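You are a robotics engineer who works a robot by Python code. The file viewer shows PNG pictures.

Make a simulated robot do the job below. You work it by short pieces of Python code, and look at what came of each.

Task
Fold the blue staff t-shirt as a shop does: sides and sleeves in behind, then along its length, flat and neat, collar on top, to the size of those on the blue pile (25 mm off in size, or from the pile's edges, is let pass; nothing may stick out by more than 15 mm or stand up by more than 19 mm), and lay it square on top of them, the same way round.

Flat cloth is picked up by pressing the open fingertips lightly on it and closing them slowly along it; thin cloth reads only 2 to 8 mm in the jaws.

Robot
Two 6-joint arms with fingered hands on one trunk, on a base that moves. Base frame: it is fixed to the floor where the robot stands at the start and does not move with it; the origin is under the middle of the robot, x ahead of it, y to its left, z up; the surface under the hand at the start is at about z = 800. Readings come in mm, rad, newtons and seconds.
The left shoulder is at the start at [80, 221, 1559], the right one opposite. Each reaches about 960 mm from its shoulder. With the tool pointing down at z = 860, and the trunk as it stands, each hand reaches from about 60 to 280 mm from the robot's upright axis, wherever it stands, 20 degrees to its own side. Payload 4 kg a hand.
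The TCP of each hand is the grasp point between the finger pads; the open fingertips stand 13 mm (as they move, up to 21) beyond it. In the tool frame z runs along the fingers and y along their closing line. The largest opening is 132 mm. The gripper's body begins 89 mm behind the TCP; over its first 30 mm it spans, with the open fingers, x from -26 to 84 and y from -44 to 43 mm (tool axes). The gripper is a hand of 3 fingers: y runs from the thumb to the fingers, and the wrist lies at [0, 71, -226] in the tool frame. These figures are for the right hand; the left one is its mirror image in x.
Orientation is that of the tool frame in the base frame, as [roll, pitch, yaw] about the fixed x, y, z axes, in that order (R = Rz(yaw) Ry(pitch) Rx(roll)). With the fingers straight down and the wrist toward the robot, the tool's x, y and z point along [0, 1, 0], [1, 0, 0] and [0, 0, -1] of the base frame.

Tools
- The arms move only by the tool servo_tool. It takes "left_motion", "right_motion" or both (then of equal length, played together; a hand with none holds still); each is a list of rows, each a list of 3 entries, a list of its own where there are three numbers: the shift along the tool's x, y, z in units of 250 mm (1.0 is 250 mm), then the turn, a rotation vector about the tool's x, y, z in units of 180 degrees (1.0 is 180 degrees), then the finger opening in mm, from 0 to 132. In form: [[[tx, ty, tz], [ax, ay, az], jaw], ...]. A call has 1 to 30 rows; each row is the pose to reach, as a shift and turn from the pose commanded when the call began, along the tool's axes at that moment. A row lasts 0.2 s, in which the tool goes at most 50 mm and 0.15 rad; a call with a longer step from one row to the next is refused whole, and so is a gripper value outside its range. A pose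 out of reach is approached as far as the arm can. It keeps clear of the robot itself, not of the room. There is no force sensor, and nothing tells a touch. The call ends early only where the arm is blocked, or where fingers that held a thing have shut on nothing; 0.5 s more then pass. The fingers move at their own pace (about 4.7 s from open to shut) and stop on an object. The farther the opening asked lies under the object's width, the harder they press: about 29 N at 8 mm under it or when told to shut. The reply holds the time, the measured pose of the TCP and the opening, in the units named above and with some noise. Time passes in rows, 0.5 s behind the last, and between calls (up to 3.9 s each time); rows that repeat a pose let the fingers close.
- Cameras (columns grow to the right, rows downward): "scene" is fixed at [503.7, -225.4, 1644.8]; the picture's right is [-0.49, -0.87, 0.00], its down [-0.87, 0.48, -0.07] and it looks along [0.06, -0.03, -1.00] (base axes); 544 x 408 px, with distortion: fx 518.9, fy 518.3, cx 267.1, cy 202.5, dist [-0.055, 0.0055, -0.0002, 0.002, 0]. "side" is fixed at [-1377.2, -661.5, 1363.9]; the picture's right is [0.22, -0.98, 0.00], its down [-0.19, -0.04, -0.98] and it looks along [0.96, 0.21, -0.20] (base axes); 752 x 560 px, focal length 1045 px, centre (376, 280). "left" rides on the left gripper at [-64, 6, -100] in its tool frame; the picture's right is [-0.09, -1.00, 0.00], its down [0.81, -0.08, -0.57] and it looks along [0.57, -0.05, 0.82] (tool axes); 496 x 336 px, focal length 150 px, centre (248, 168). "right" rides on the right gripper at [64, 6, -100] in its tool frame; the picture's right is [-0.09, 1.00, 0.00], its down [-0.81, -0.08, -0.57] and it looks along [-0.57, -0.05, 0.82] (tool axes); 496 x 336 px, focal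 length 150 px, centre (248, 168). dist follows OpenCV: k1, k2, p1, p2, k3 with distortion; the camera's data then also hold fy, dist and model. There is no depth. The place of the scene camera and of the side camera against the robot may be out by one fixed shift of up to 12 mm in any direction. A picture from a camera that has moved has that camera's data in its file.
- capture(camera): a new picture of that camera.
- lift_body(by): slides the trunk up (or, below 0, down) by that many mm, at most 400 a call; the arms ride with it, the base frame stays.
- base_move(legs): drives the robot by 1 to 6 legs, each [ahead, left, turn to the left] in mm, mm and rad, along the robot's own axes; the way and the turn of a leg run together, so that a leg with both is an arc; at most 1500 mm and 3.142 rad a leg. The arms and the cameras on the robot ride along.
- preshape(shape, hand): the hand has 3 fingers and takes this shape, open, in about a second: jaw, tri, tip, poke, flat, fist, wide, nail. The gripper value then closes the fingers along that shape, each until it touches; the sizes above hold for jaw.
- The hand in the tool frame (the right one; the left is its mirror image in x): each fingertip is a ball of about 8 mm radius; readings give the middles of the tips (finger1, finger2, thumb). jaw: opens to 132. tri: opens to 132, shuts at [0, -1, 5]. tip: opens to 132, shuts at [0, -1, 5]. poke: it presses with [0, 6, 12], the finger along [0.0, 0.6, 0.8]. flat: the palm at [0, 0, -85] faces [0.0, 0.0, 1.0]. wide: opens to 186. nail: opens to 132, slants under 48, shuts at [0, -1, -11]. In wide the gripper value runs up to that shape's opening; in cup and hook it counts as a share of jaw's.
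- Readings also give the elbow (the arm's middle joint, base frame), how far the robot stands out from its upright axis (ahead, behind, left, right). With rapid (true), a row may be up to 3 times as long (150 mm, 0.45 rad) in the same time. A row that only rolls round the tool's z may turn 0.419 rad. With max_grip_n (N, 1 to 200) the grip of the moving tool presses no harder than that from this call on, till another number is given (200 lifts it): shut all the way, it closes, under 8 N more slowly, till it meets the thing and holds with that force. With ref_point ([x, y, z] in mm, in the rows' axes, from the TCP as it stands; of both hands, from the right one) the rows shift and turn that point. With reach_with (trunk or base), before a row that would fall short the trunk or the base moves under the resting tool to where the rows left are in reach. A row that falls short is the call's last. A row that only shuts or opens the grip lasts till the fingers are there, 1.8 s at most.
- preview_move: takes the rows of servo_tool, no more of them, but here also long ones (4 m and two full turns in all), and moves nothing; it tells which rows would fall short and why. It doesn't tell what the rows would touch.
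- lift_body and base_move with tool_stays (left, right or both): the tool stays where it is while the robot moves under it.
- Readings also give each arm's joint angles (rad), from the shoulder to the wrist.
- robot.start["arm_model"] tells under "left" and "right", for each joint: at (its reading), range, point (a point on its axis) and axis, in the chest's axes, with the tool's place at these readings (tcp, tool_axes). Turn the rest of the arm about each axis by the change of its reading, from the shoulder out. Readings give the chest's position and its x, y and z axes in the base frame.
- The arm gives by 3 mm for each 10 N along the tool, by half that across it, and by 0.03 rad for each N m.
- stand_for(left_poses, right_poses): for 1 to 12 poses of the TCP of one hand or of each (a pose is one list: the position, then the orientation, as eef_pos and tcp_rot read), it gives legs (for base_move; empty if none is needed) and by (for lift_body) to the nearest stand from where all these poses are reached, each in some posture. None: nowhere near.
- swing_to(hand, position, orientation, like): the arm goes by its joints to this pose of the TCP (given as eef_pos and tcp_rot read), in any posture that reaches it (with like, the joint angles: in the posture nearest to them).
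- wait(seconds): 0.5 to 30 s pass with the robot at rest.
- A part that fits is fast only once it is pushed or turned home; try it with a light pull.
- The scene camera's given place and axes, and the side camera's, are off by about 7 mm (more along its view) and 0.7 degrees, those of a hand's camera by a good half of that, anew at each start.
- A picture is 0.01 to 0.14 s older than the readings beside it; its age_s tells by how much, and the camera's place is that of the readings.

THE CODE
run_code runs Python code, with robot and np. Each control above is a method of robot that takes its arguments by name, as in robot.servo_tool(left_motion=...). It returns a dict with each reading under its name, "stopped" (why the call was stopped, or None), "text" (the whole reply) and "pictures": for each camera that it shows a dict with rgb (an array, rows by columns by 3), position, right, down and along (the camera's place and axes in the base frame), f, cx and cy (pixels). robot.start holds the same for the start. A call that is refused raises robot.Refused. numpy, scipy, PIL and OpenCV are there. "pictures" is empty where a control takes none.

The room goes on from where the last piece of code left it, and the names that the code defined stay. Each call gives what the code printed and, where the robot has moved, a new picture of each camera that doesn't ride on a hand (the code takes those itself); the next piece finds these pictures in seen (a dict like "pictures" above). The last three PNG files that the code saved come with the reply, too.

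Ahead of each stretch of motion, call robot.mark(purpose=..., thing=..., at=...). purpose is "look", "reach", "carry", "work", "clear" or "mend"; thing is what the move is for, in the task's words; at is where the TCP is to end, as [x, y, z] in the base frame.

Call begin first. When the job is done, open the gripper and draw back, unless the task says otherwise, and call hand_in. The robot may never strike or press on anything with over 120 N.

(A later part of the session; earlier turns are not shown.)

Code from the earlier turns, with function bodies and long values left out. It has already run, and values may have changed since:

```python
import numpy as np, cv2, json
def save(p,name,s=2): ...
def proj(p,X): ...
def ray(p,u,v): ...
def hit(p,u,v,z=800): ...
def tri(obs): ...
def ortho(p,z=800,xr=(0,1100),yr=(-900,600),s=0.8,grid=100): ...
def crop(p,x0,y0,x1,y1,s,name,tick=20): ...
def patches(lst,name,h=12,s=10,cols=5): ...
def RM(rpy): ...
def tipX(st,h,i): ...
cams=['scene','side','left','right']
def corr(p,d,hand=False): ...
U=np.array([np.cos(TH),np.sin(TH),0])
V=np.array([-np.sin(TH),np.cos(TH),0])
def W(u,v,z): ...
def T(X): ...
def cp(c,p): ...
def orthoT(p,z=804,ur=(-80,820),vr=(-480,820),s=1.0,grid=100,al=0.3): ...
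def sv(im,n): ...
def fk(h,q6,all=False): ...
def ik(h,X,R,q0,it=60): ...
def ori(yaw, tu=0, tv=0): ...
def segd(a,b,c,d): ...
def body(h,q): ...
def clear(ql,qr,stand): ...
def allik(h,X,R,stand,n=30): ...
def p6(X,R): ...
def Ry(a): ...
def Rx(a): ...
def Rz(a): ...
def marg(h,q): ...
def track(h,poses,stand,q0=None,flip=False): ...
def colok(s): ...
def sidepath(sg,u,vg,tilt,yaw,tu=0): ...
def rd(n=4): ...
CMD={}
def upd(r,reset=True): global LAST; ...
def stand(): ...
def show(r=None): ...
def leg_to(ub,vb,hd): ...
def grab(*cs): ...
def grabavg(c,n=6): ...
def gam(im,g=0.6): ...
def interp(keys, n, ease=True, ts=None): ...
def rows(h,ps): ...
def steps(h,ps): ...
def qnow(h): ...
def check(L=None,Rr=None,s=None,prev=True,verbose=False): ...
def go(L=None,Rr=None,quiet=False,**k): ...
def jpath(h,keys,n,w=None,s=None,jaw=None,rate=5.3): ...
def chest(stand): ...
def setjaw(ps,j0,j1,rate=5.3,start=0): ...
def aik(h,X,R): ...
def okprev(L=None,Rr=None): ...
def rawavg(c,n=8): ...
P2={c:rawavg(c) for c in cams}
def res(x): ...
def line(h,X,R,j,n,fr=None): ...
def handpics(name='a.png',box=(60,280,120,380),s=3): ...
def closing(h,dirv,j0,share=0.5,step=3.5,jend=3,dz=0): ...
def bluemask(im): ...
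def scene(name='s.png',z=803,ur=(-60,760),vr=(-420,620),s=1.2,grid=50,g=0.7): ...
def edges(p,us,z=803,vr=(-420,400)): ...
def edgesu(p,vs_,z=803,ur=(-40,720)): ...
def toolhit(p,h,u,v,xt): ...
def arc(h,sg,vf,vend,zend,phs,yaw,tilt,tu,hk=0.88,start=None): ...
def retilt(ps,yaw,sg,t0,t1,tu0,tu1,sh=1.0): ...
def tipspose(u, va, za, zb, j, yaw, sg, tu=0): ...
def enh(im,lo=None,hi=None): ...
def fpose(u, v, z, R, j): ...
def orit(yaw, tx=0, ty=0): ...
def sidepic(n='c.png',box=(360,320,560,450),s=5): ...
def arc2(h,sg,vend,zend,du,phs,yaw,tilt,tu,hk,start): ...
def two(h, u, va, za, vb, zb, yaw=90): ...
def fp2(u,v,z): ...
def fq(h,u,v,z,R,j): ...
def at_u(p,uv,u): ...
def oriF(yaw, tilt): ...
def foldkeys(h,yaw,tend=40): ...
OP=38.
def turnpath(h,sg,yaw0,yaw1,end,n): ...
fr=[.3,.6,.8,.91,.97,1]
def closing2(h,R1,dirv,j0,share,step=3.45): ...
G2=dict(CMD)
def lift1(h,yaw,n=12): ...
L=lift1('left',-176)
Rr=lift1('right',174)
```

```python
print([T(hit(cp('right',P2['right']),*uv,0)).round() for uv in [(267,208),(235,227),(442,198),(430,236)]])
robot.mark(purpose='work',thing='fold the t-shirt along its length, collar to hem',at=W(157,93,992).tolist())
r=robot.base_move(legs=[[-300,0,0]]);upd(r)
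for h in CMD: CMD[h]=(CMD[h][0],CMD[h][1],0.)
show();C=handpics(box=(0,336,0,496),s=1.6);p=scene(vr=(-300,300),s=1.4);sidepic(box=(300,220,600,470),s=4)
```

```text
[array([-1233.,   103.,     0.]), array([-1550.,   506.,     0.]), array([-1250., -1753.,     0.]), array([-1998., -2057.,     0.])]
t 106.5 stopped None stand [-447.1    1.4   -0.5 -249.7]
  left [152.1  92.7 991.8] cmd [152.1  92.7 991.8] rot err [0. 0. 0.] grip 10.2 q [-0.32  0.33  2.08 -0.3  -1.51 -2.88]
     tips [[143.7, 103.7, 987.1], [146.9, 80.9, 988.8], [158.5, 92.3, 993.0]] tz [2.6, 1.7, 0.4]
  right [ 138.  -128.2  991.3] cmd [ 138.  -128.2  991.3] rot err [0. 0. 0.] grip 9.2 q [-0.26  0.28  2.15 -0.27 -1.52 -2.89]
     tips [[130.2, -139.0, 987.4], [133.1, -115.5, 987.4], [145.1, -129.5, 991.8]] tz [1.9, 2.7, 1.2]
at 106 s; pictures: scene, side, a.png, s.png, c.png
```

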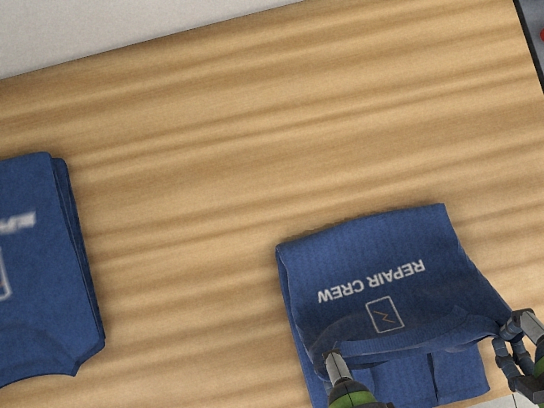

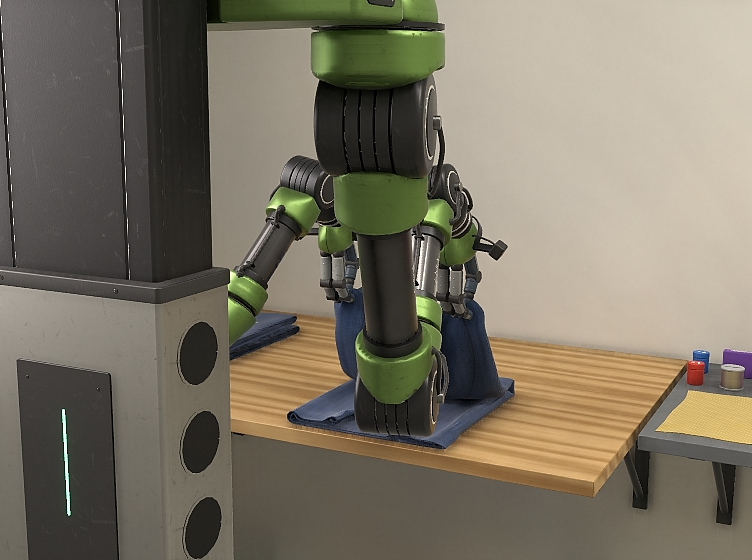

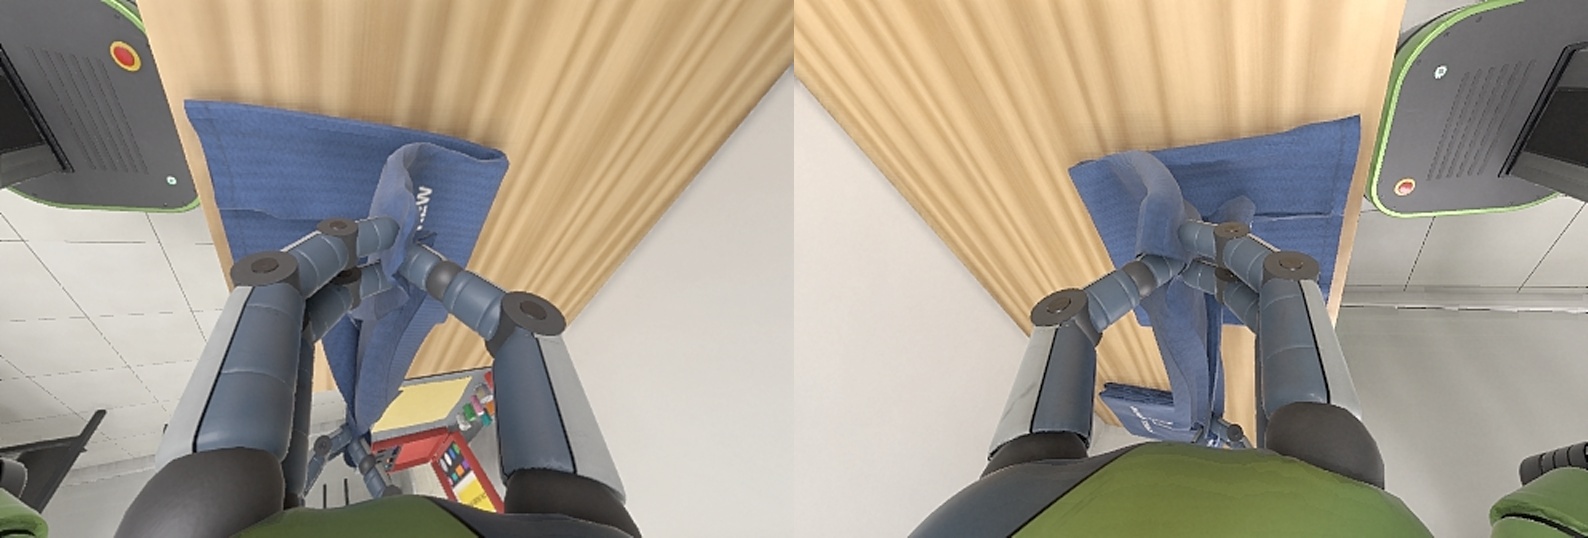

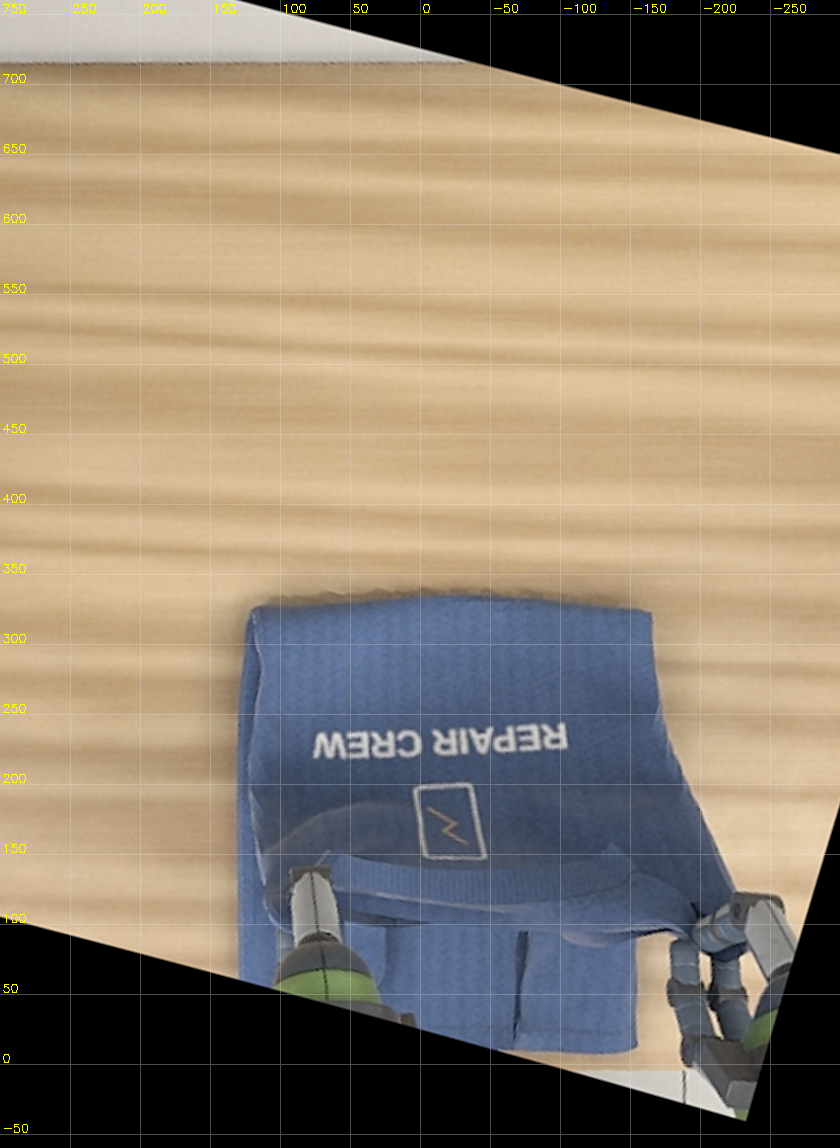

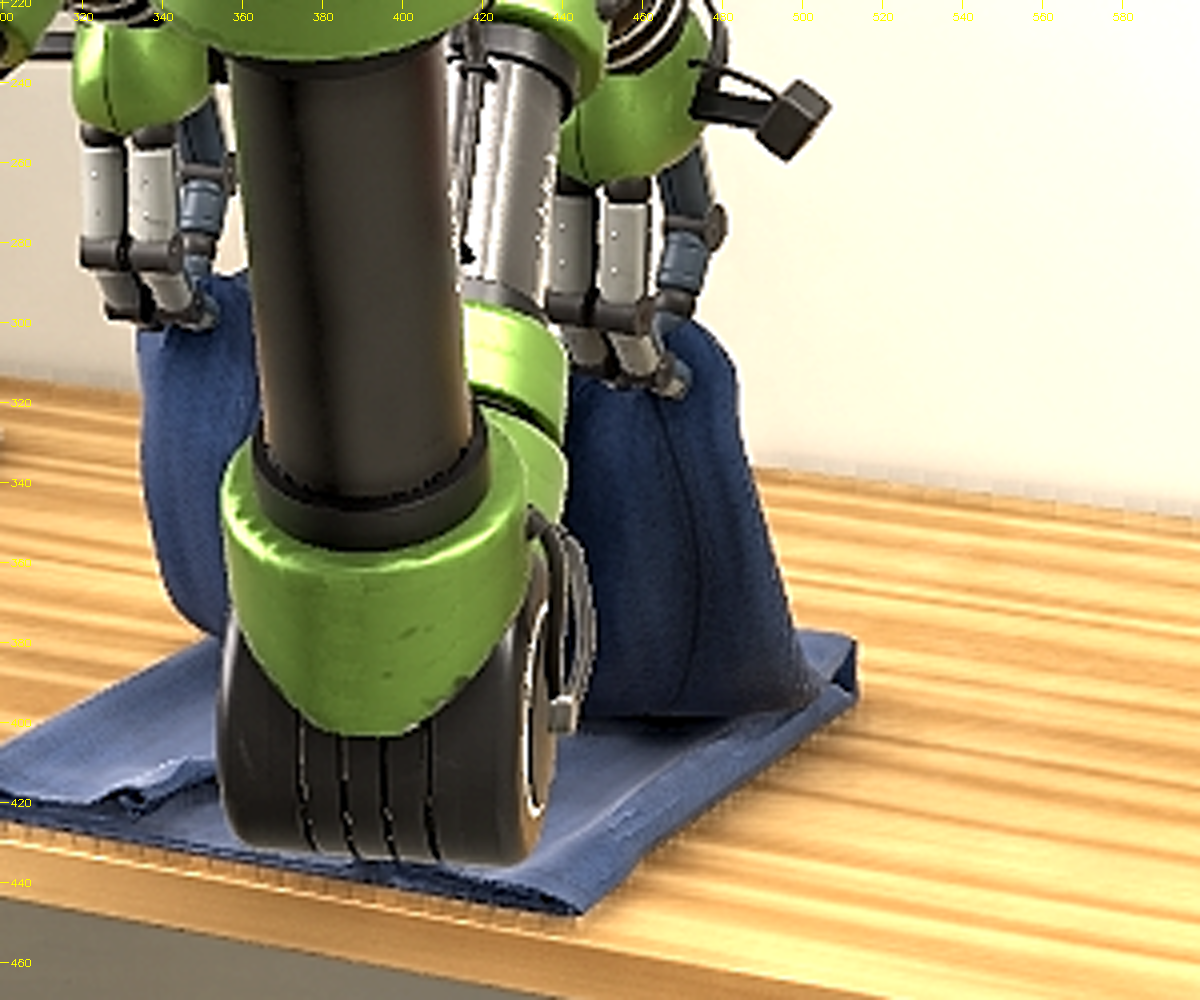

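```python
C={c:grabavg(c,6) for c in cams}
crop(dict(rgb=enh(C['right']['rgb'])),160,60,360,290,5,'a.png')
crop(dict(rgb=enh(C['left']['rgb'])),105,50,330,290,5,'b.png')
edgesu(C['scene'],[110,60,0,-60,-120,-150],z=810,ur=(250,400))
```

```text
v 110 [(326.0, -1)]
v 60 [(328.5, -1)]
v 0 [(333.5, -1)]
v -60 [(333.0, -1)]
v -120 [(327.0, -1)]
v -150 [(324.5, -1)]
at 106 s; pictures: a.png, b.png
```

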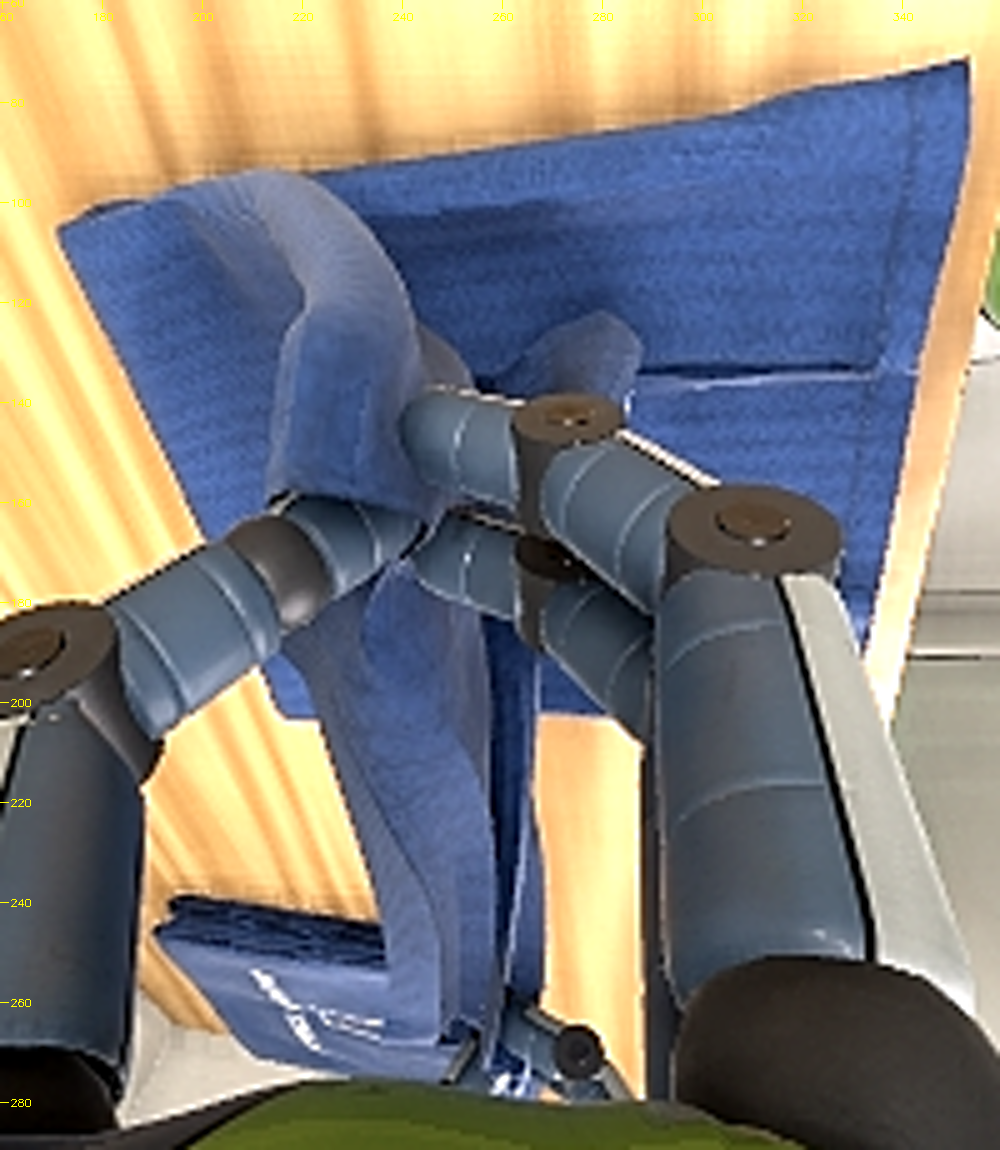

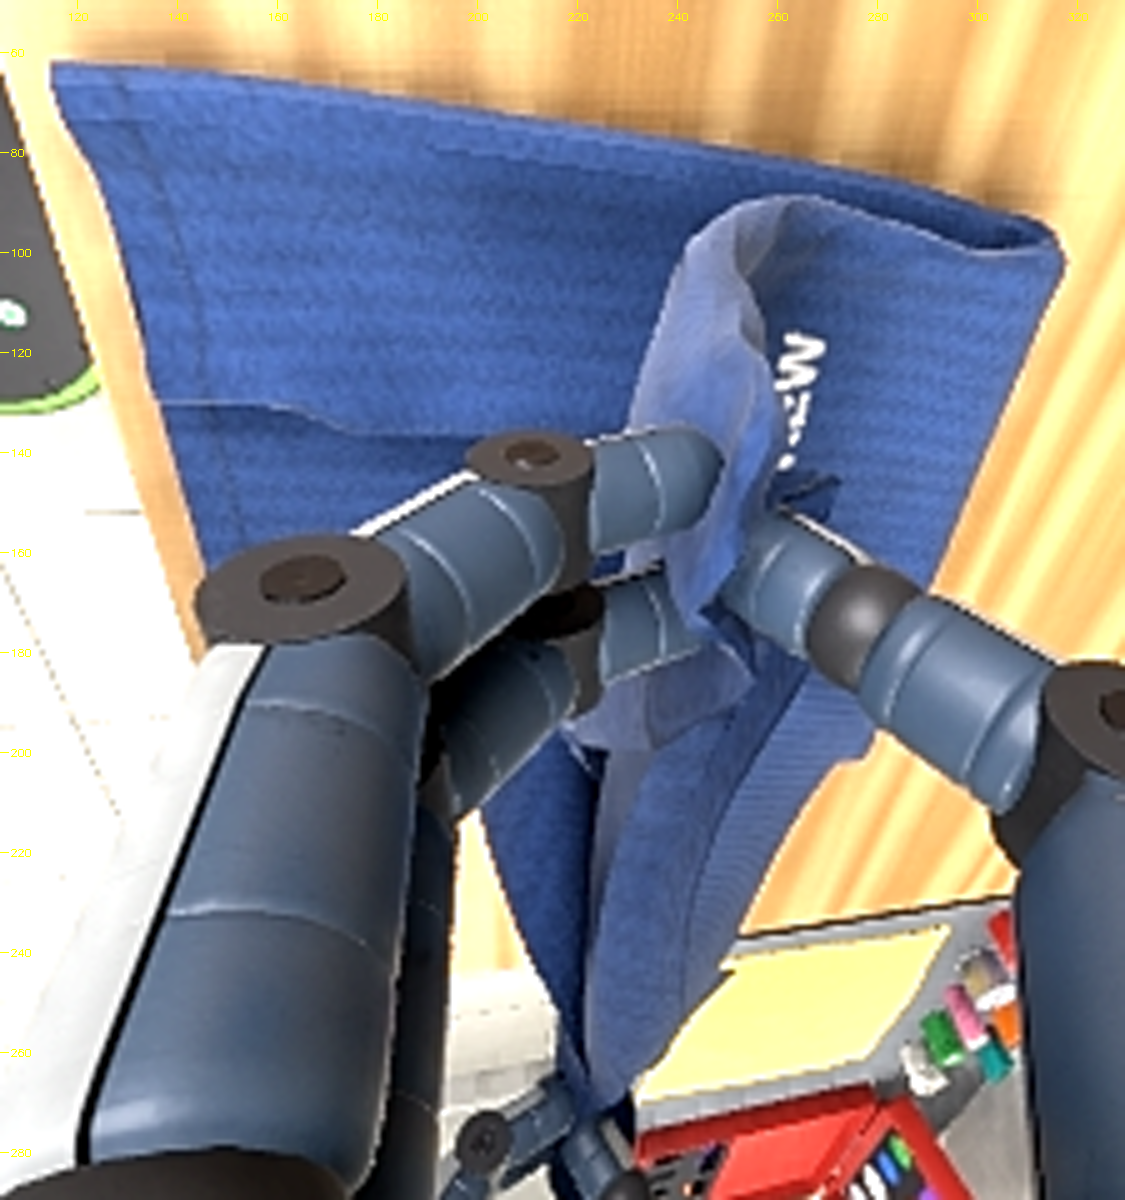

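```python
G3=dict(CMD)
def lay(h,yaw0,yaw1,end,n=15):
    t=T(G3[h][0]);w=np.minimum(1,np.minimum(np.arange(n)+1,n-np.arange(n))/3);f=np.cumsum(w)/w.sum();out=[]
    for x in f:
        a=x*np.radians(78);b=np.radians(78)
        out.append((W(t[0]+(end[0]-t[0])*np.sin(a)/np.sin(b)*(0.85+0.15*x),t[1]+(end[1]-t[1])*min(1,1.6*x),t[2]+(end[2]-t[2])*(0.25*x+0.75*(1-np.cos(a))/(1-np.cos(b)))),ori(yaw0+(yaw1-yaw0)*x,14+27*x),0.))
    return out
L=lay('left',-176.5,-180,(36,103,834));Rr=lay('right',173.5,178,(46,-118,834))
check(L,Rr,prev=False,verbose=True)
if okprev(L,Rr):
    robot.mark(purpose='work',thing='fold the t-shirt along its length, collar to hem',at=L[-1][0].tolist())
    go(L,Rr);C=handpics(box=(0,336,0,496),s=1.6);p=scene(z=812,ur=(-80,420),vr=(-260,260),s=2,grid=20);sidepic(box=(260,300,560,470),s=4)
```

```text
left steps (np.float64(18.5), 0.037) margins [0.13, 0.13, 0.14, 0.16, 0.18, 0.2, 0.24, 0.27, 0.28, 0.29, 0.31, 0.35, 0.4, 0.43, 0.45] ('dq', np.float64(0.14))
[[-0.32  0.32  2.09 -0.31 -1.49 -2.87]
 [-0.33  0.29  2.12 -0.32 -1.46 -2.87]
 [-0.34  0.23  2.17 -0.33 -1.42 -2.86]
 [-0.35  0.17  2.21 -0.35 -1.36 -2.84]
 [-0.37  0.1   2.24 -0.37 -1.3  -2.82]
 [-0.38  0.04  2.27 -0.4  -1.23 -2.8 ]
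 [-0.4  -0.03  2.28 -0.43 -1.15 -2.76]
 [-0.41 -0.1   2.29 -0.47 -1.07 -2.72]
 [-0.43 -0.17  2.29 -0.52 -0.98 -2.66]
 [-0.45 -0.23  2.28 -0.59 -0.89 -2.59]
 [-0.47 -0.28  2.25 -0.68 -0.81 -2.49]
 [-0.49 -0.33  2.22 -0.79 -0.73 -2.37]
 [-0.51 -0.37  2.17 -0.92 -0.66 -2.23]
 [-0.52 -0.39  2.13 -1.02 -0.62 -2.12]
 [-0.53 -0.4   2.12 -1.08 -0.61 -2.06]]
right steps (np.float64(18.1), 0.037) margins [0.11, 0.12, 0.13, 0.15, 0.17, 0.2, 0.23, 0.27, 0.28, 0.3, 0.32, 0.36, 0.4, 0.44, 0.46] ('dq', np.float64(0.14))
[[-0.27  0.28  2.15 -0.28 -1.5  -2.89]
 [-0.27  0.25  2.18 -0.29 -1.47 -2.88]
 [-0.29  0.2   2.21 -0.31 -1.42 -2.87]
 [-0.3   0.14  2.24 -0.32 -1.37 -2.85]
 [-0.32  0.08  2.27 -0.34 -1.3  -2.83]
 [-0.33  0.02  2.29 -0.37 -1.23 -2.81]
 [-0.35 -0.04  2.3  -0.4  -1.15 -2.77]
 [-0.37 -0.11  2.3  -0.44 -1.06 -2.73]
 [-0.39 -0.17  2.29 -0.49 -0.97 -2.67]
 [-0.4  -0.22  2.27 -0.55 -0.88 -2.6 ]
 [-0.42 -0.28  2.24 -0.63 -0.79 -2.52]
 [-0.43 -0.32  2.21 -0.73 -0.7  -2.41]
 [-0.45 -0.36  2.16 -0.86 -0.62 -2.27]
 [-0.45 -0.38  2.13 -0.96 -0.58 -2.16]
 [-0.46 -0.38  2.11 -1.02 -0.56 -2.1 ]]
clear arms/column/wall (69, 98, 529)
t 110.8 stopped None stand [-447.     1.3   -0.5 -249.6]
  left [ 35.2 103.2 834.1] cmd [ 36. 103. 834.] rot err [ 0.     0.004 -0.   ] grip 10.1 q [-0.52 -0.41  2.11 -1.07 -0.59 -2.07]
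     tips [[31.0, 115.2, 826.5], [31.9, 91.3, 828.8], [40.4, 102.3, 838.1]] tz [2.9, 1.8, 0.4]
  right [  46.  -118.2  834.5] cmd [  46. -118.  834.] rot err [ 0.002 -0.002 -0.004] grip 9.1 q [-0.47 -0.39  2.1  -1.04 -0.57 -2.08]
     tips [[41.5, -129.5, 828.0], [43.3, -105.8, 828.5], [52.2, -119.0, 838.3]] tz [1.9, 2.7, 1.2]
at 111 s; pictures: scene, side, a.png, s.png, c.png
```

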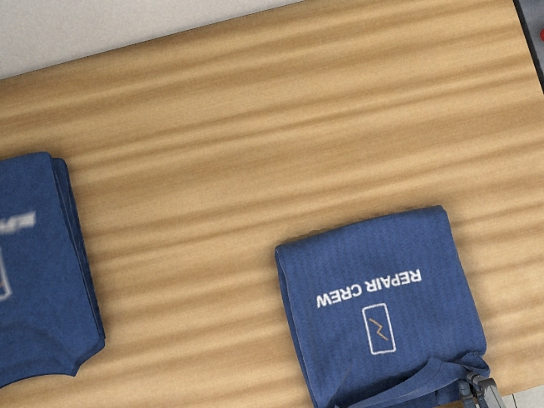

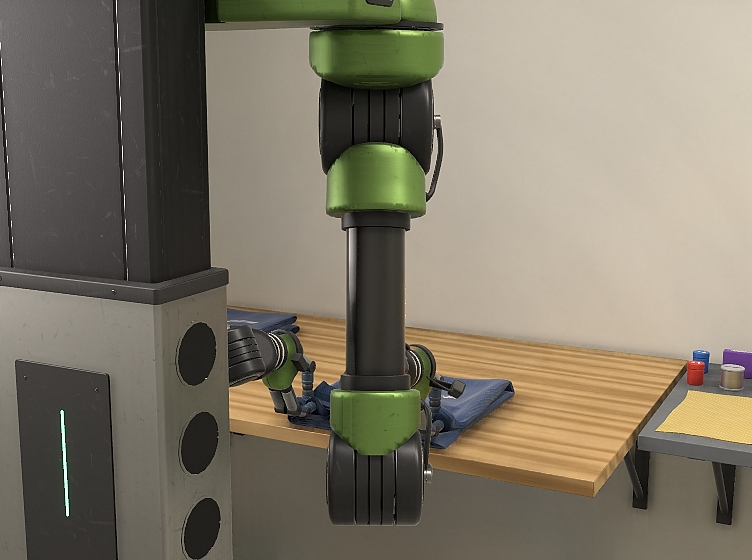

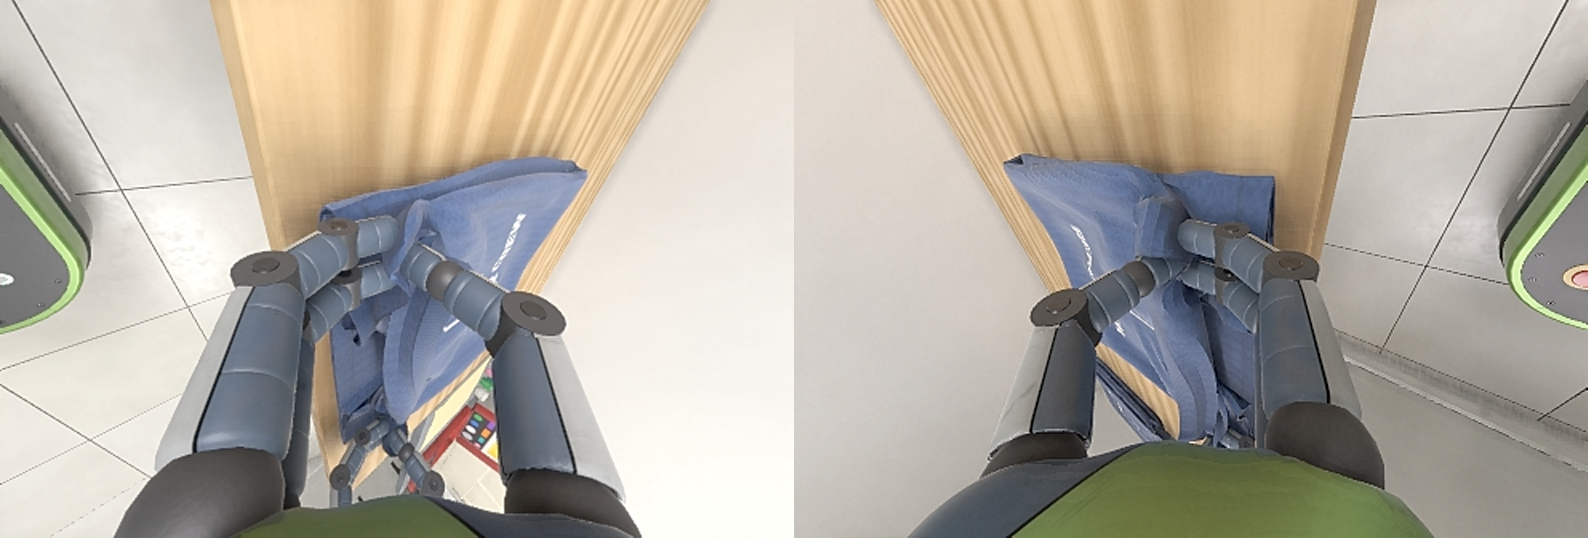

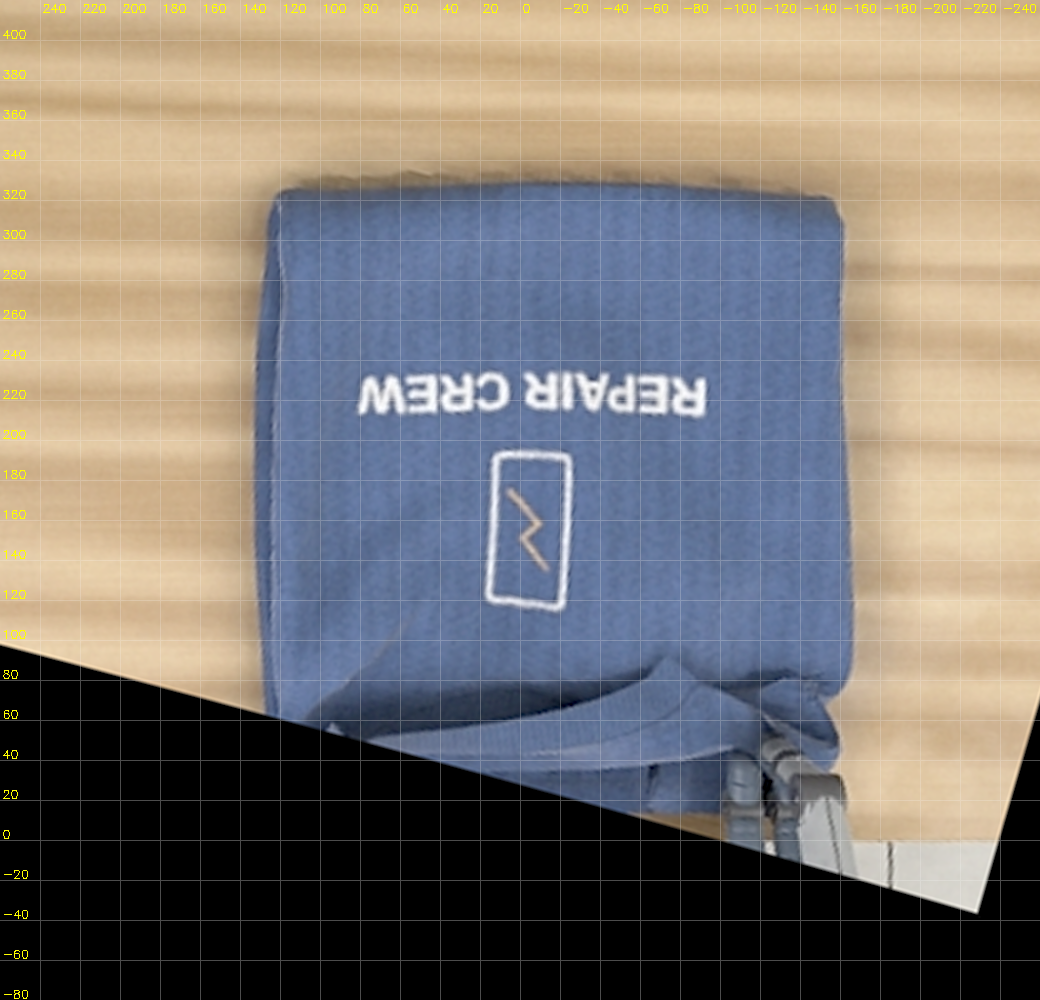

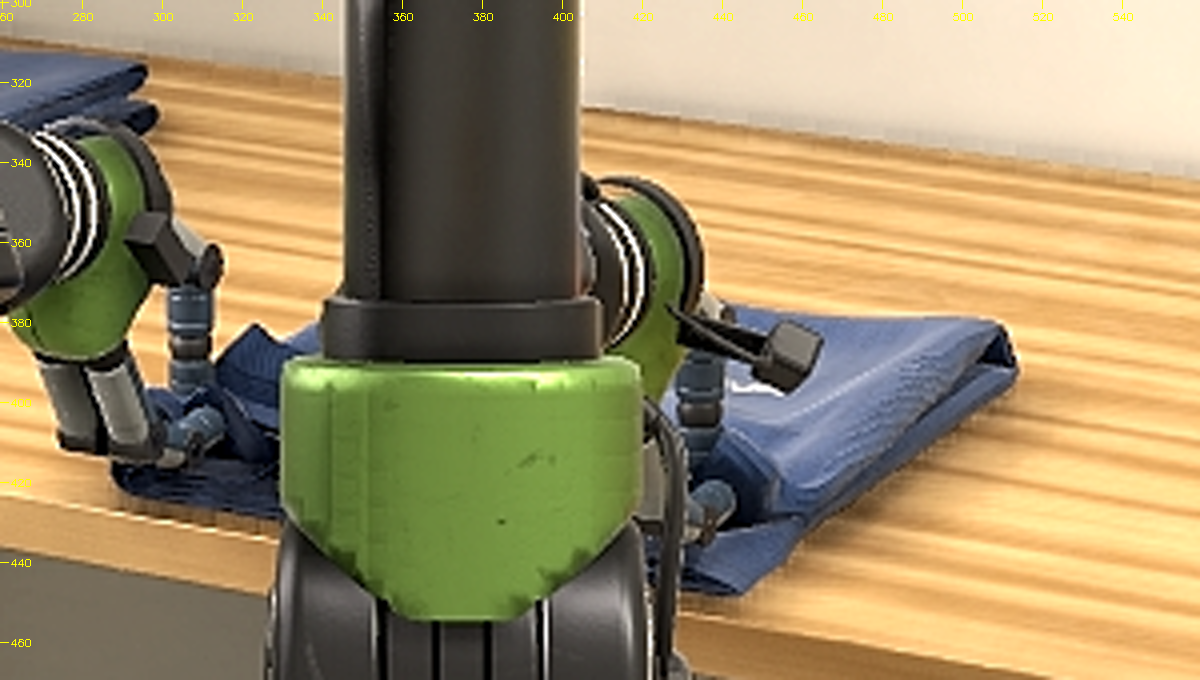

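```python
def openup(h,js,dv=0):
    X,R,_=CMD[h];out=[(X+V*dv*0.5,R,0.),(X+V*dv,R,0.)] if dv else []
    return out+[(X+V*dv-R[:,1]*max(0,j-9)*0.5,R,float(j)) for j in js]
js=[10,15,20,25,30,35,40,40,40,40]
L=openup('left',js,4);Rr=openup('right',js,5)
check(L,Rr,prev=False)
if okprev(L,Rr):
    robot.mark(purpose='clear',thing='let go of the shoulders',at=L[-1][0].tolist())
    go(L,Rr);C={c:grabavg(c,4) for c in ('left','right')}
    sv(np.hstack([cv2.resize(enh(C[c]['rgb'])[80:290,150:350],None,fx=4,fy=4,interpolation=cv2.INTER_CUBIC) for c in C]),'a.png')
    p=scene(z=820,ur=(-80,420),vr=(-260,260),s=2,grid=20);sidepic(box=(260,340,530,470),s=5)
```

```text
left steps (np.float64(2.5), 0.0) margins [0.45, 0.45, 0.45, 0.44, 0.44, 0.44, 0.44, 0.44, 0.44, 0.44, 0.44, 0.44] ('dq', np.float64(0.01))
right steps (np.float64(2.5), 0.0) margins [0.46, 0.46, 0.46, 0.46, 0.46, 0.46, 0.46, 0.46, 0.46, 0.46, 0.46, 0.46] ('dq', np.float64(0.01))
clear arms/column/wall (78, 99, 620)
t 113.9 stopped None stand [-447.     1.3   -0.5 -249.7]
  left [ 47.4 107.9 844.1] cmd [ 47.7 107.  844.2] rot err [ 0.     0.002 -0.002] grip 38.8 q [-0.48 -0.38  2.13 -0.98 -0.58 -2.16]
     tips [[29.9, 120.8, 821.0], [29.7, 95.0, 821.3], [71.5, 107.7, 859.4]] tz [6.0, 5.7, 4.3]
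  right [  57.6 -113.6  844.7] cmd [  57.7 -113.5  844.2] rot err [ 0.002 -0.002 -0.004] grip 39.1 q [-0.47 -0.35  2.1  -0.98 -0.59 -2.14]
     tips [[39.3, -124.7, 821.6], [41.0, -101.0, 822.7], [81.7, -114.9, 861.5]] tz [5.3, 5.7, 3.2]
at 118 s; pictures: scene, side, a.png, s.png, c.png
```

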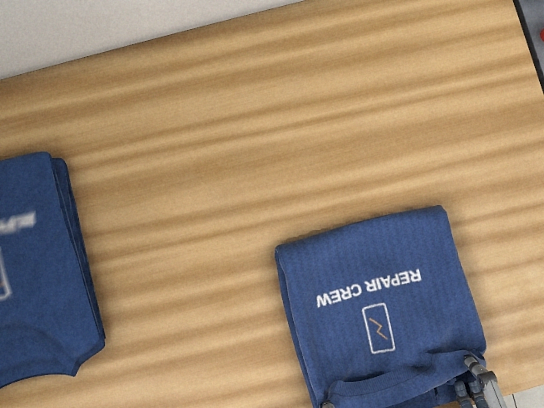

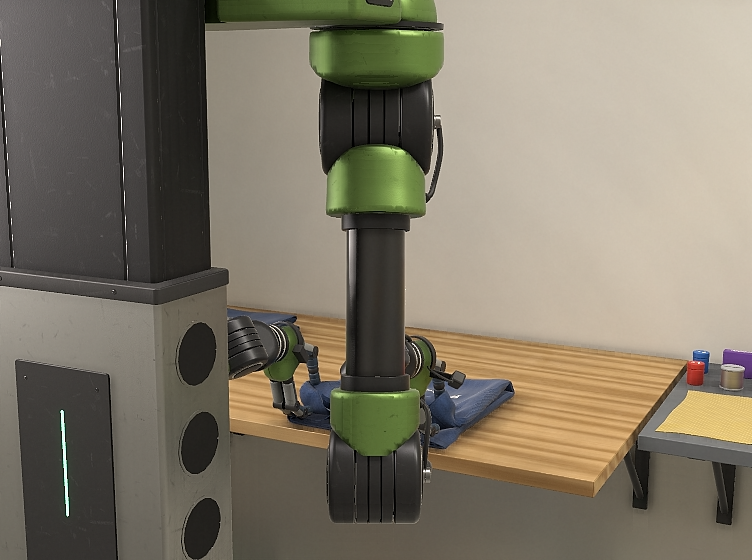

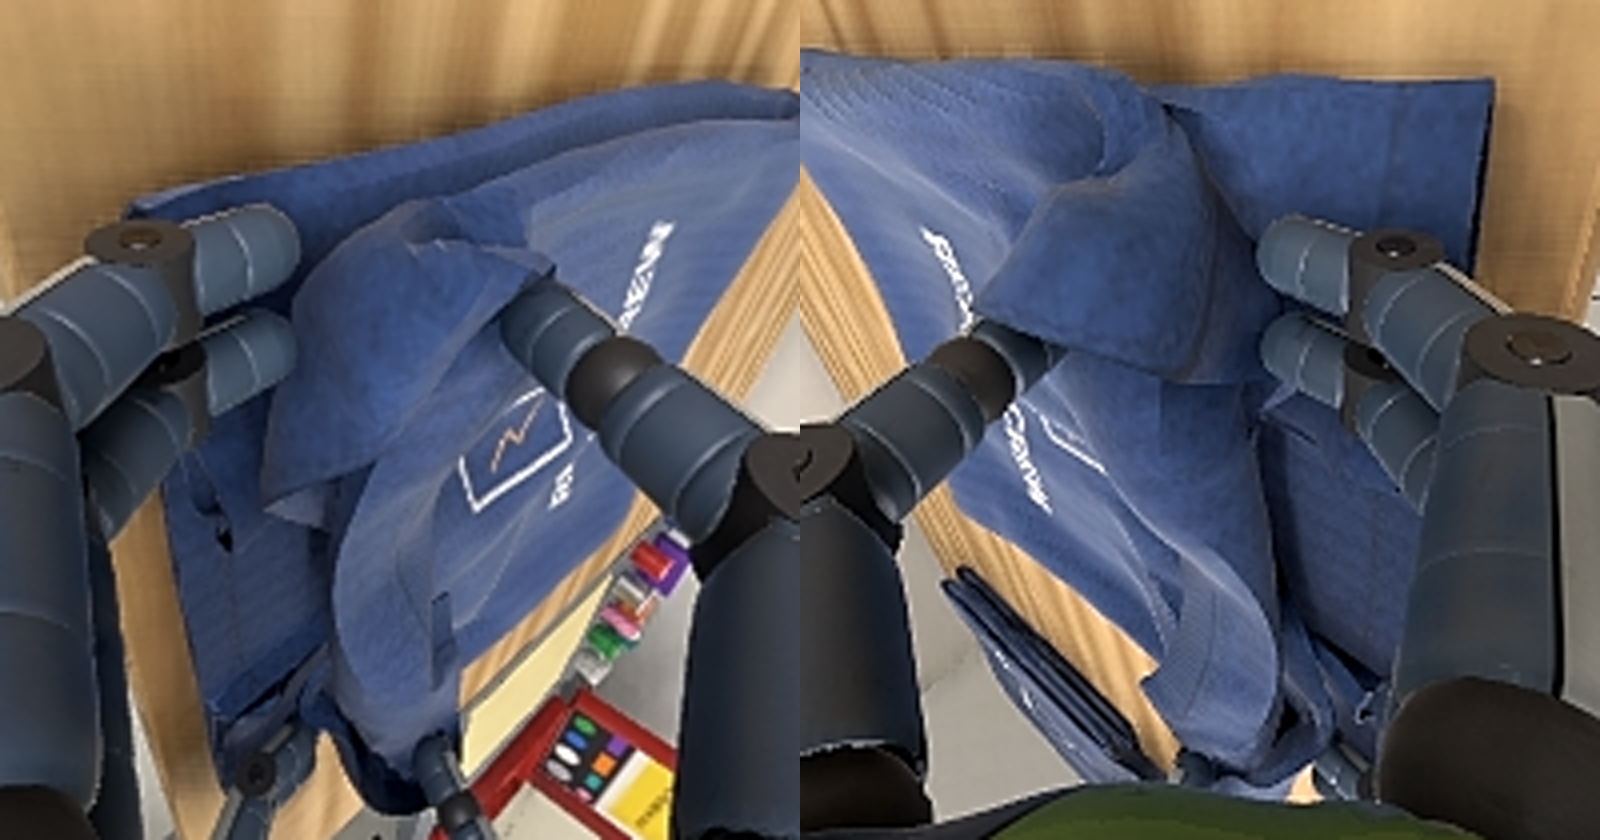

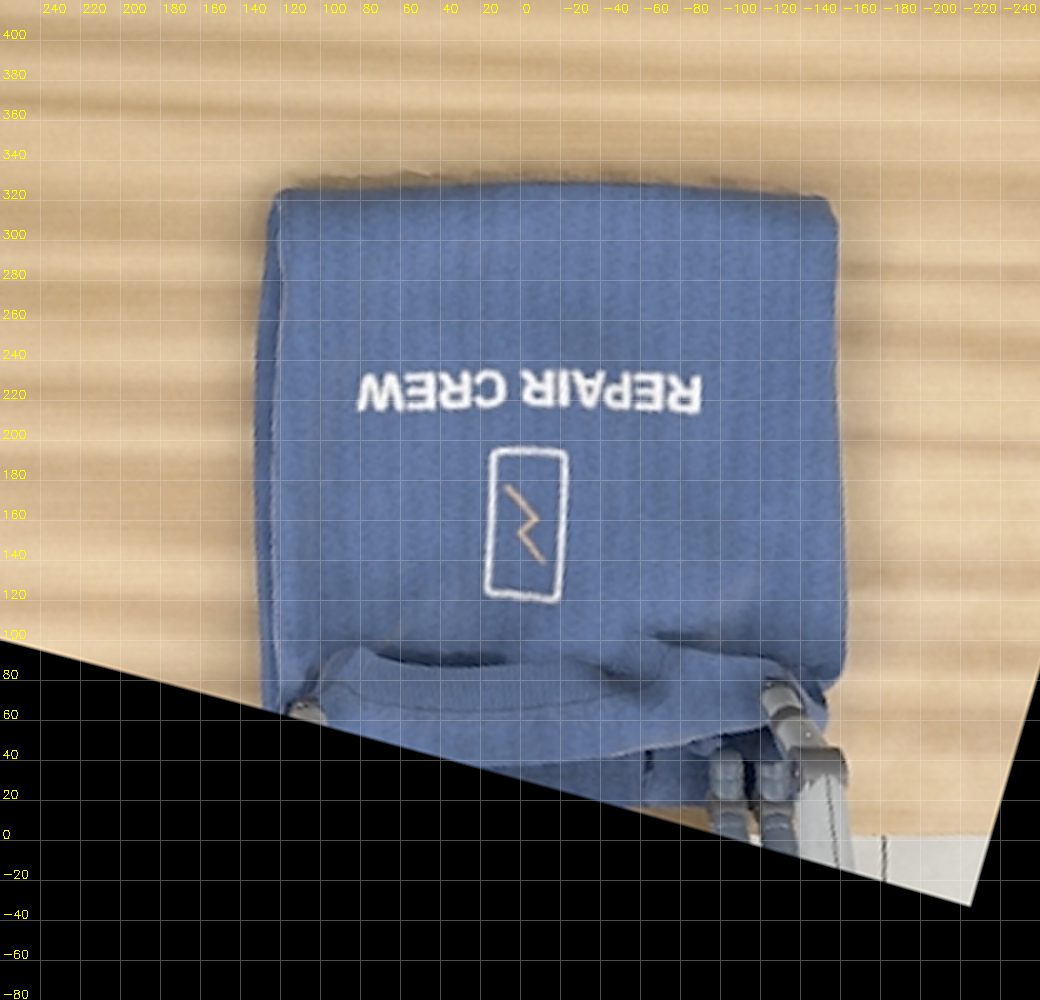

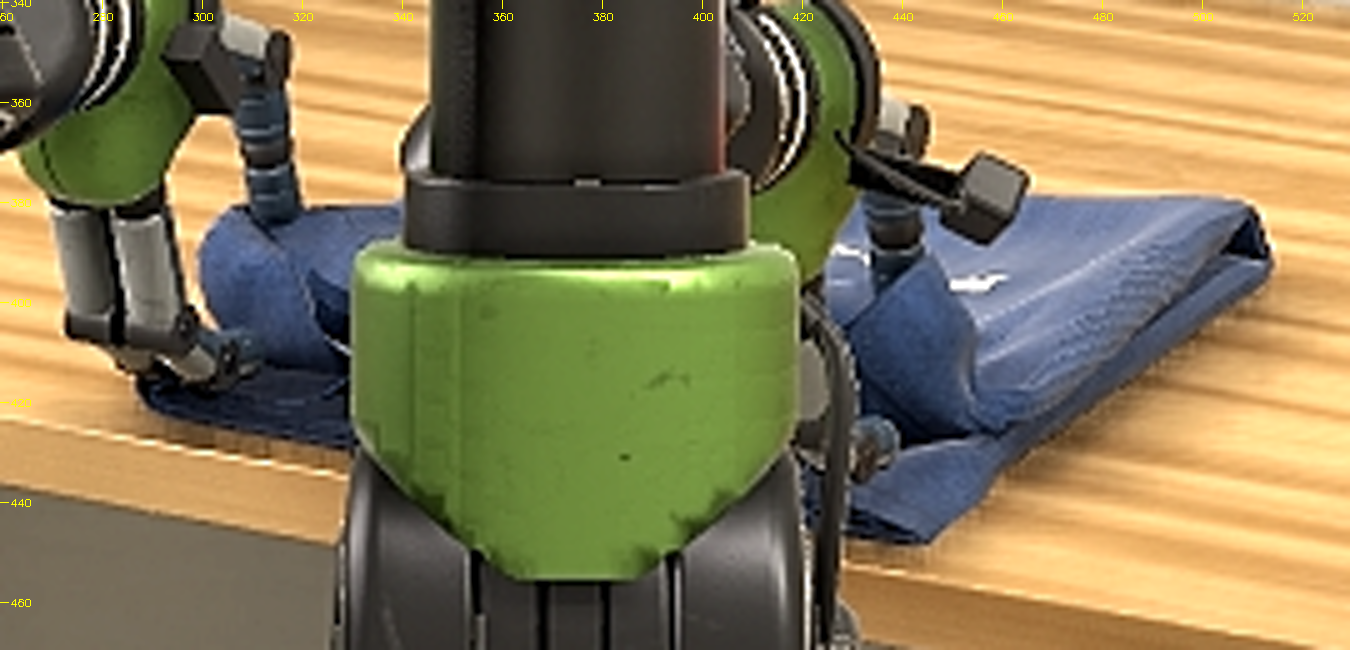

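```python
OFF={'left':0.,'right':0.}
def tp(h,ut,v,zt,uf,zf,yaw=None):
    # thumb centre (ut,zt) and fingers' centres (uf,zf), thumb on the far side
    d=np.hypot(ut-uf,zt-zf);j=d-17;t=np.degrees(np.arctan2(zt-zf,ut-uf)-np.arctan2(1,d))
    R=ori(yaw if yaw is not None else {'left':-179,'right':177}[h],t)
    return (W(ut,v,zt+OFF[h])-R@np.array([0,-9-j/2,4]),R,float(j))
def brush(h,v0,v1,du):
    ks=[CMD[h],tp(h,100+du,(v0+v1)/2,866,26+du,827),tp(h,110+du/2,v1,843,28+du/2,827)]
    a=interp(ks,9,ease=False,ts=np.array([0,.6,1.]))
    ks=[a[-1],tp(h,62+du/2,v1,842,4+du/2,826),tp(h,22+du/2,v1,838,-31+du/2,818),tp(h,-2+du/2,v1,829,-52+du/2,803),tp(h,-16+du/2,v1,825,-66+du/2,799)]
    return a+interp(ks,14,ease=False)
L=brush('left',108,88,0);Rr=brush('right',-115,-95,10)
print([round(p[2]) for p in L])
check(L,Rr,prev=False)
def look2(ur=(-100,400),vr=(-260,260)):
    global C
    C={c:grabavg(c,4) for c in ('left','right')}
    sv(np.hstack([cv2.resize(enh(C[c]['rgb'])[40:310,110:390],None,fx=3,fy=3,interpolation=cv2.INTER_CUBIC) for c in C]),'a.png')
    C['scene']=scene(z=818,ur=ur,vr=vr,s=2,grid=20);sidepic(box=(230,340,530,480),s=5)
if okprev(L,Rr):
    robot.mark(purpose='work',thing='brush the collar and shoulders flat',at=L[-1][0].tolist())
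    go(L,Rr);look2()
```

```text
[45, 50, 55, 60, 65, 67, 67, 67, 67, 61, 55, 49, 43, 42, 41, 41, 40, 40, 40, 39, 39, 39, 39]
left steps (np.float64(9.9), 0.081) margins [0.42, 0.41, 0.41, 0.41, 0.41, 0.39, 0.33, 0.29, 0.26, 0.28, 0.3, 0.32, 0.35, 0.38, 0.36, 0.34, 0.33, 0.33, 0.33, 0.33, 0.33, 0.33, 0.33] ('dq', np.float64(0.1))
right steps (np.float64(9.9), 0.081) margins [0.44, 0.43, 0.43, 0.43, 0.43, 0.39, 0.34, 0.3, 0.27, 0.29, 0.3, 0.32, 0.35, 0.38, 0.37, 0.35, 0.34, 0.33, 0.33, 0.34, 0.34, 0.34, 0.33] ('dq', np.float64(0.1))
clear arms/column/wall (35, 99, 604)
t 123.4 stopped None stand [-447.     1.3   -0.5 -249.6]
  left [-43.6  88.3 816.4] cmd [-43.5  87.5 815.8] rot err [-0.001 -0.002 -0.001] grip 39.2 q [-0.69 -0.47  2.24 -0.84 -0.92 -2.21]
     tips [[-66.0, 99.8, 799.1], [-66.2, 75.0, 798.8], [-16.4, 88.7, 825.1]] tz [5.6, 5.7, 4.3]
  right [-38.4 -94.1 815.9] cmd [-38.4 -93.5 815.8] rot err [-0.001 -0.001  0.001] grip 39.1 q [-0.68 -0.46  2.23 -0.85 -0.93 -2.19]
     tips [[-62.2, -104.6, 798.1], [-59.9, -80.6, 798.6], [-10.9, -96.1, 826.0]] tz [5.3, 6.0, 3.2]
at 124 s; pictures: scene, side, a.png, s.png, c.png
```

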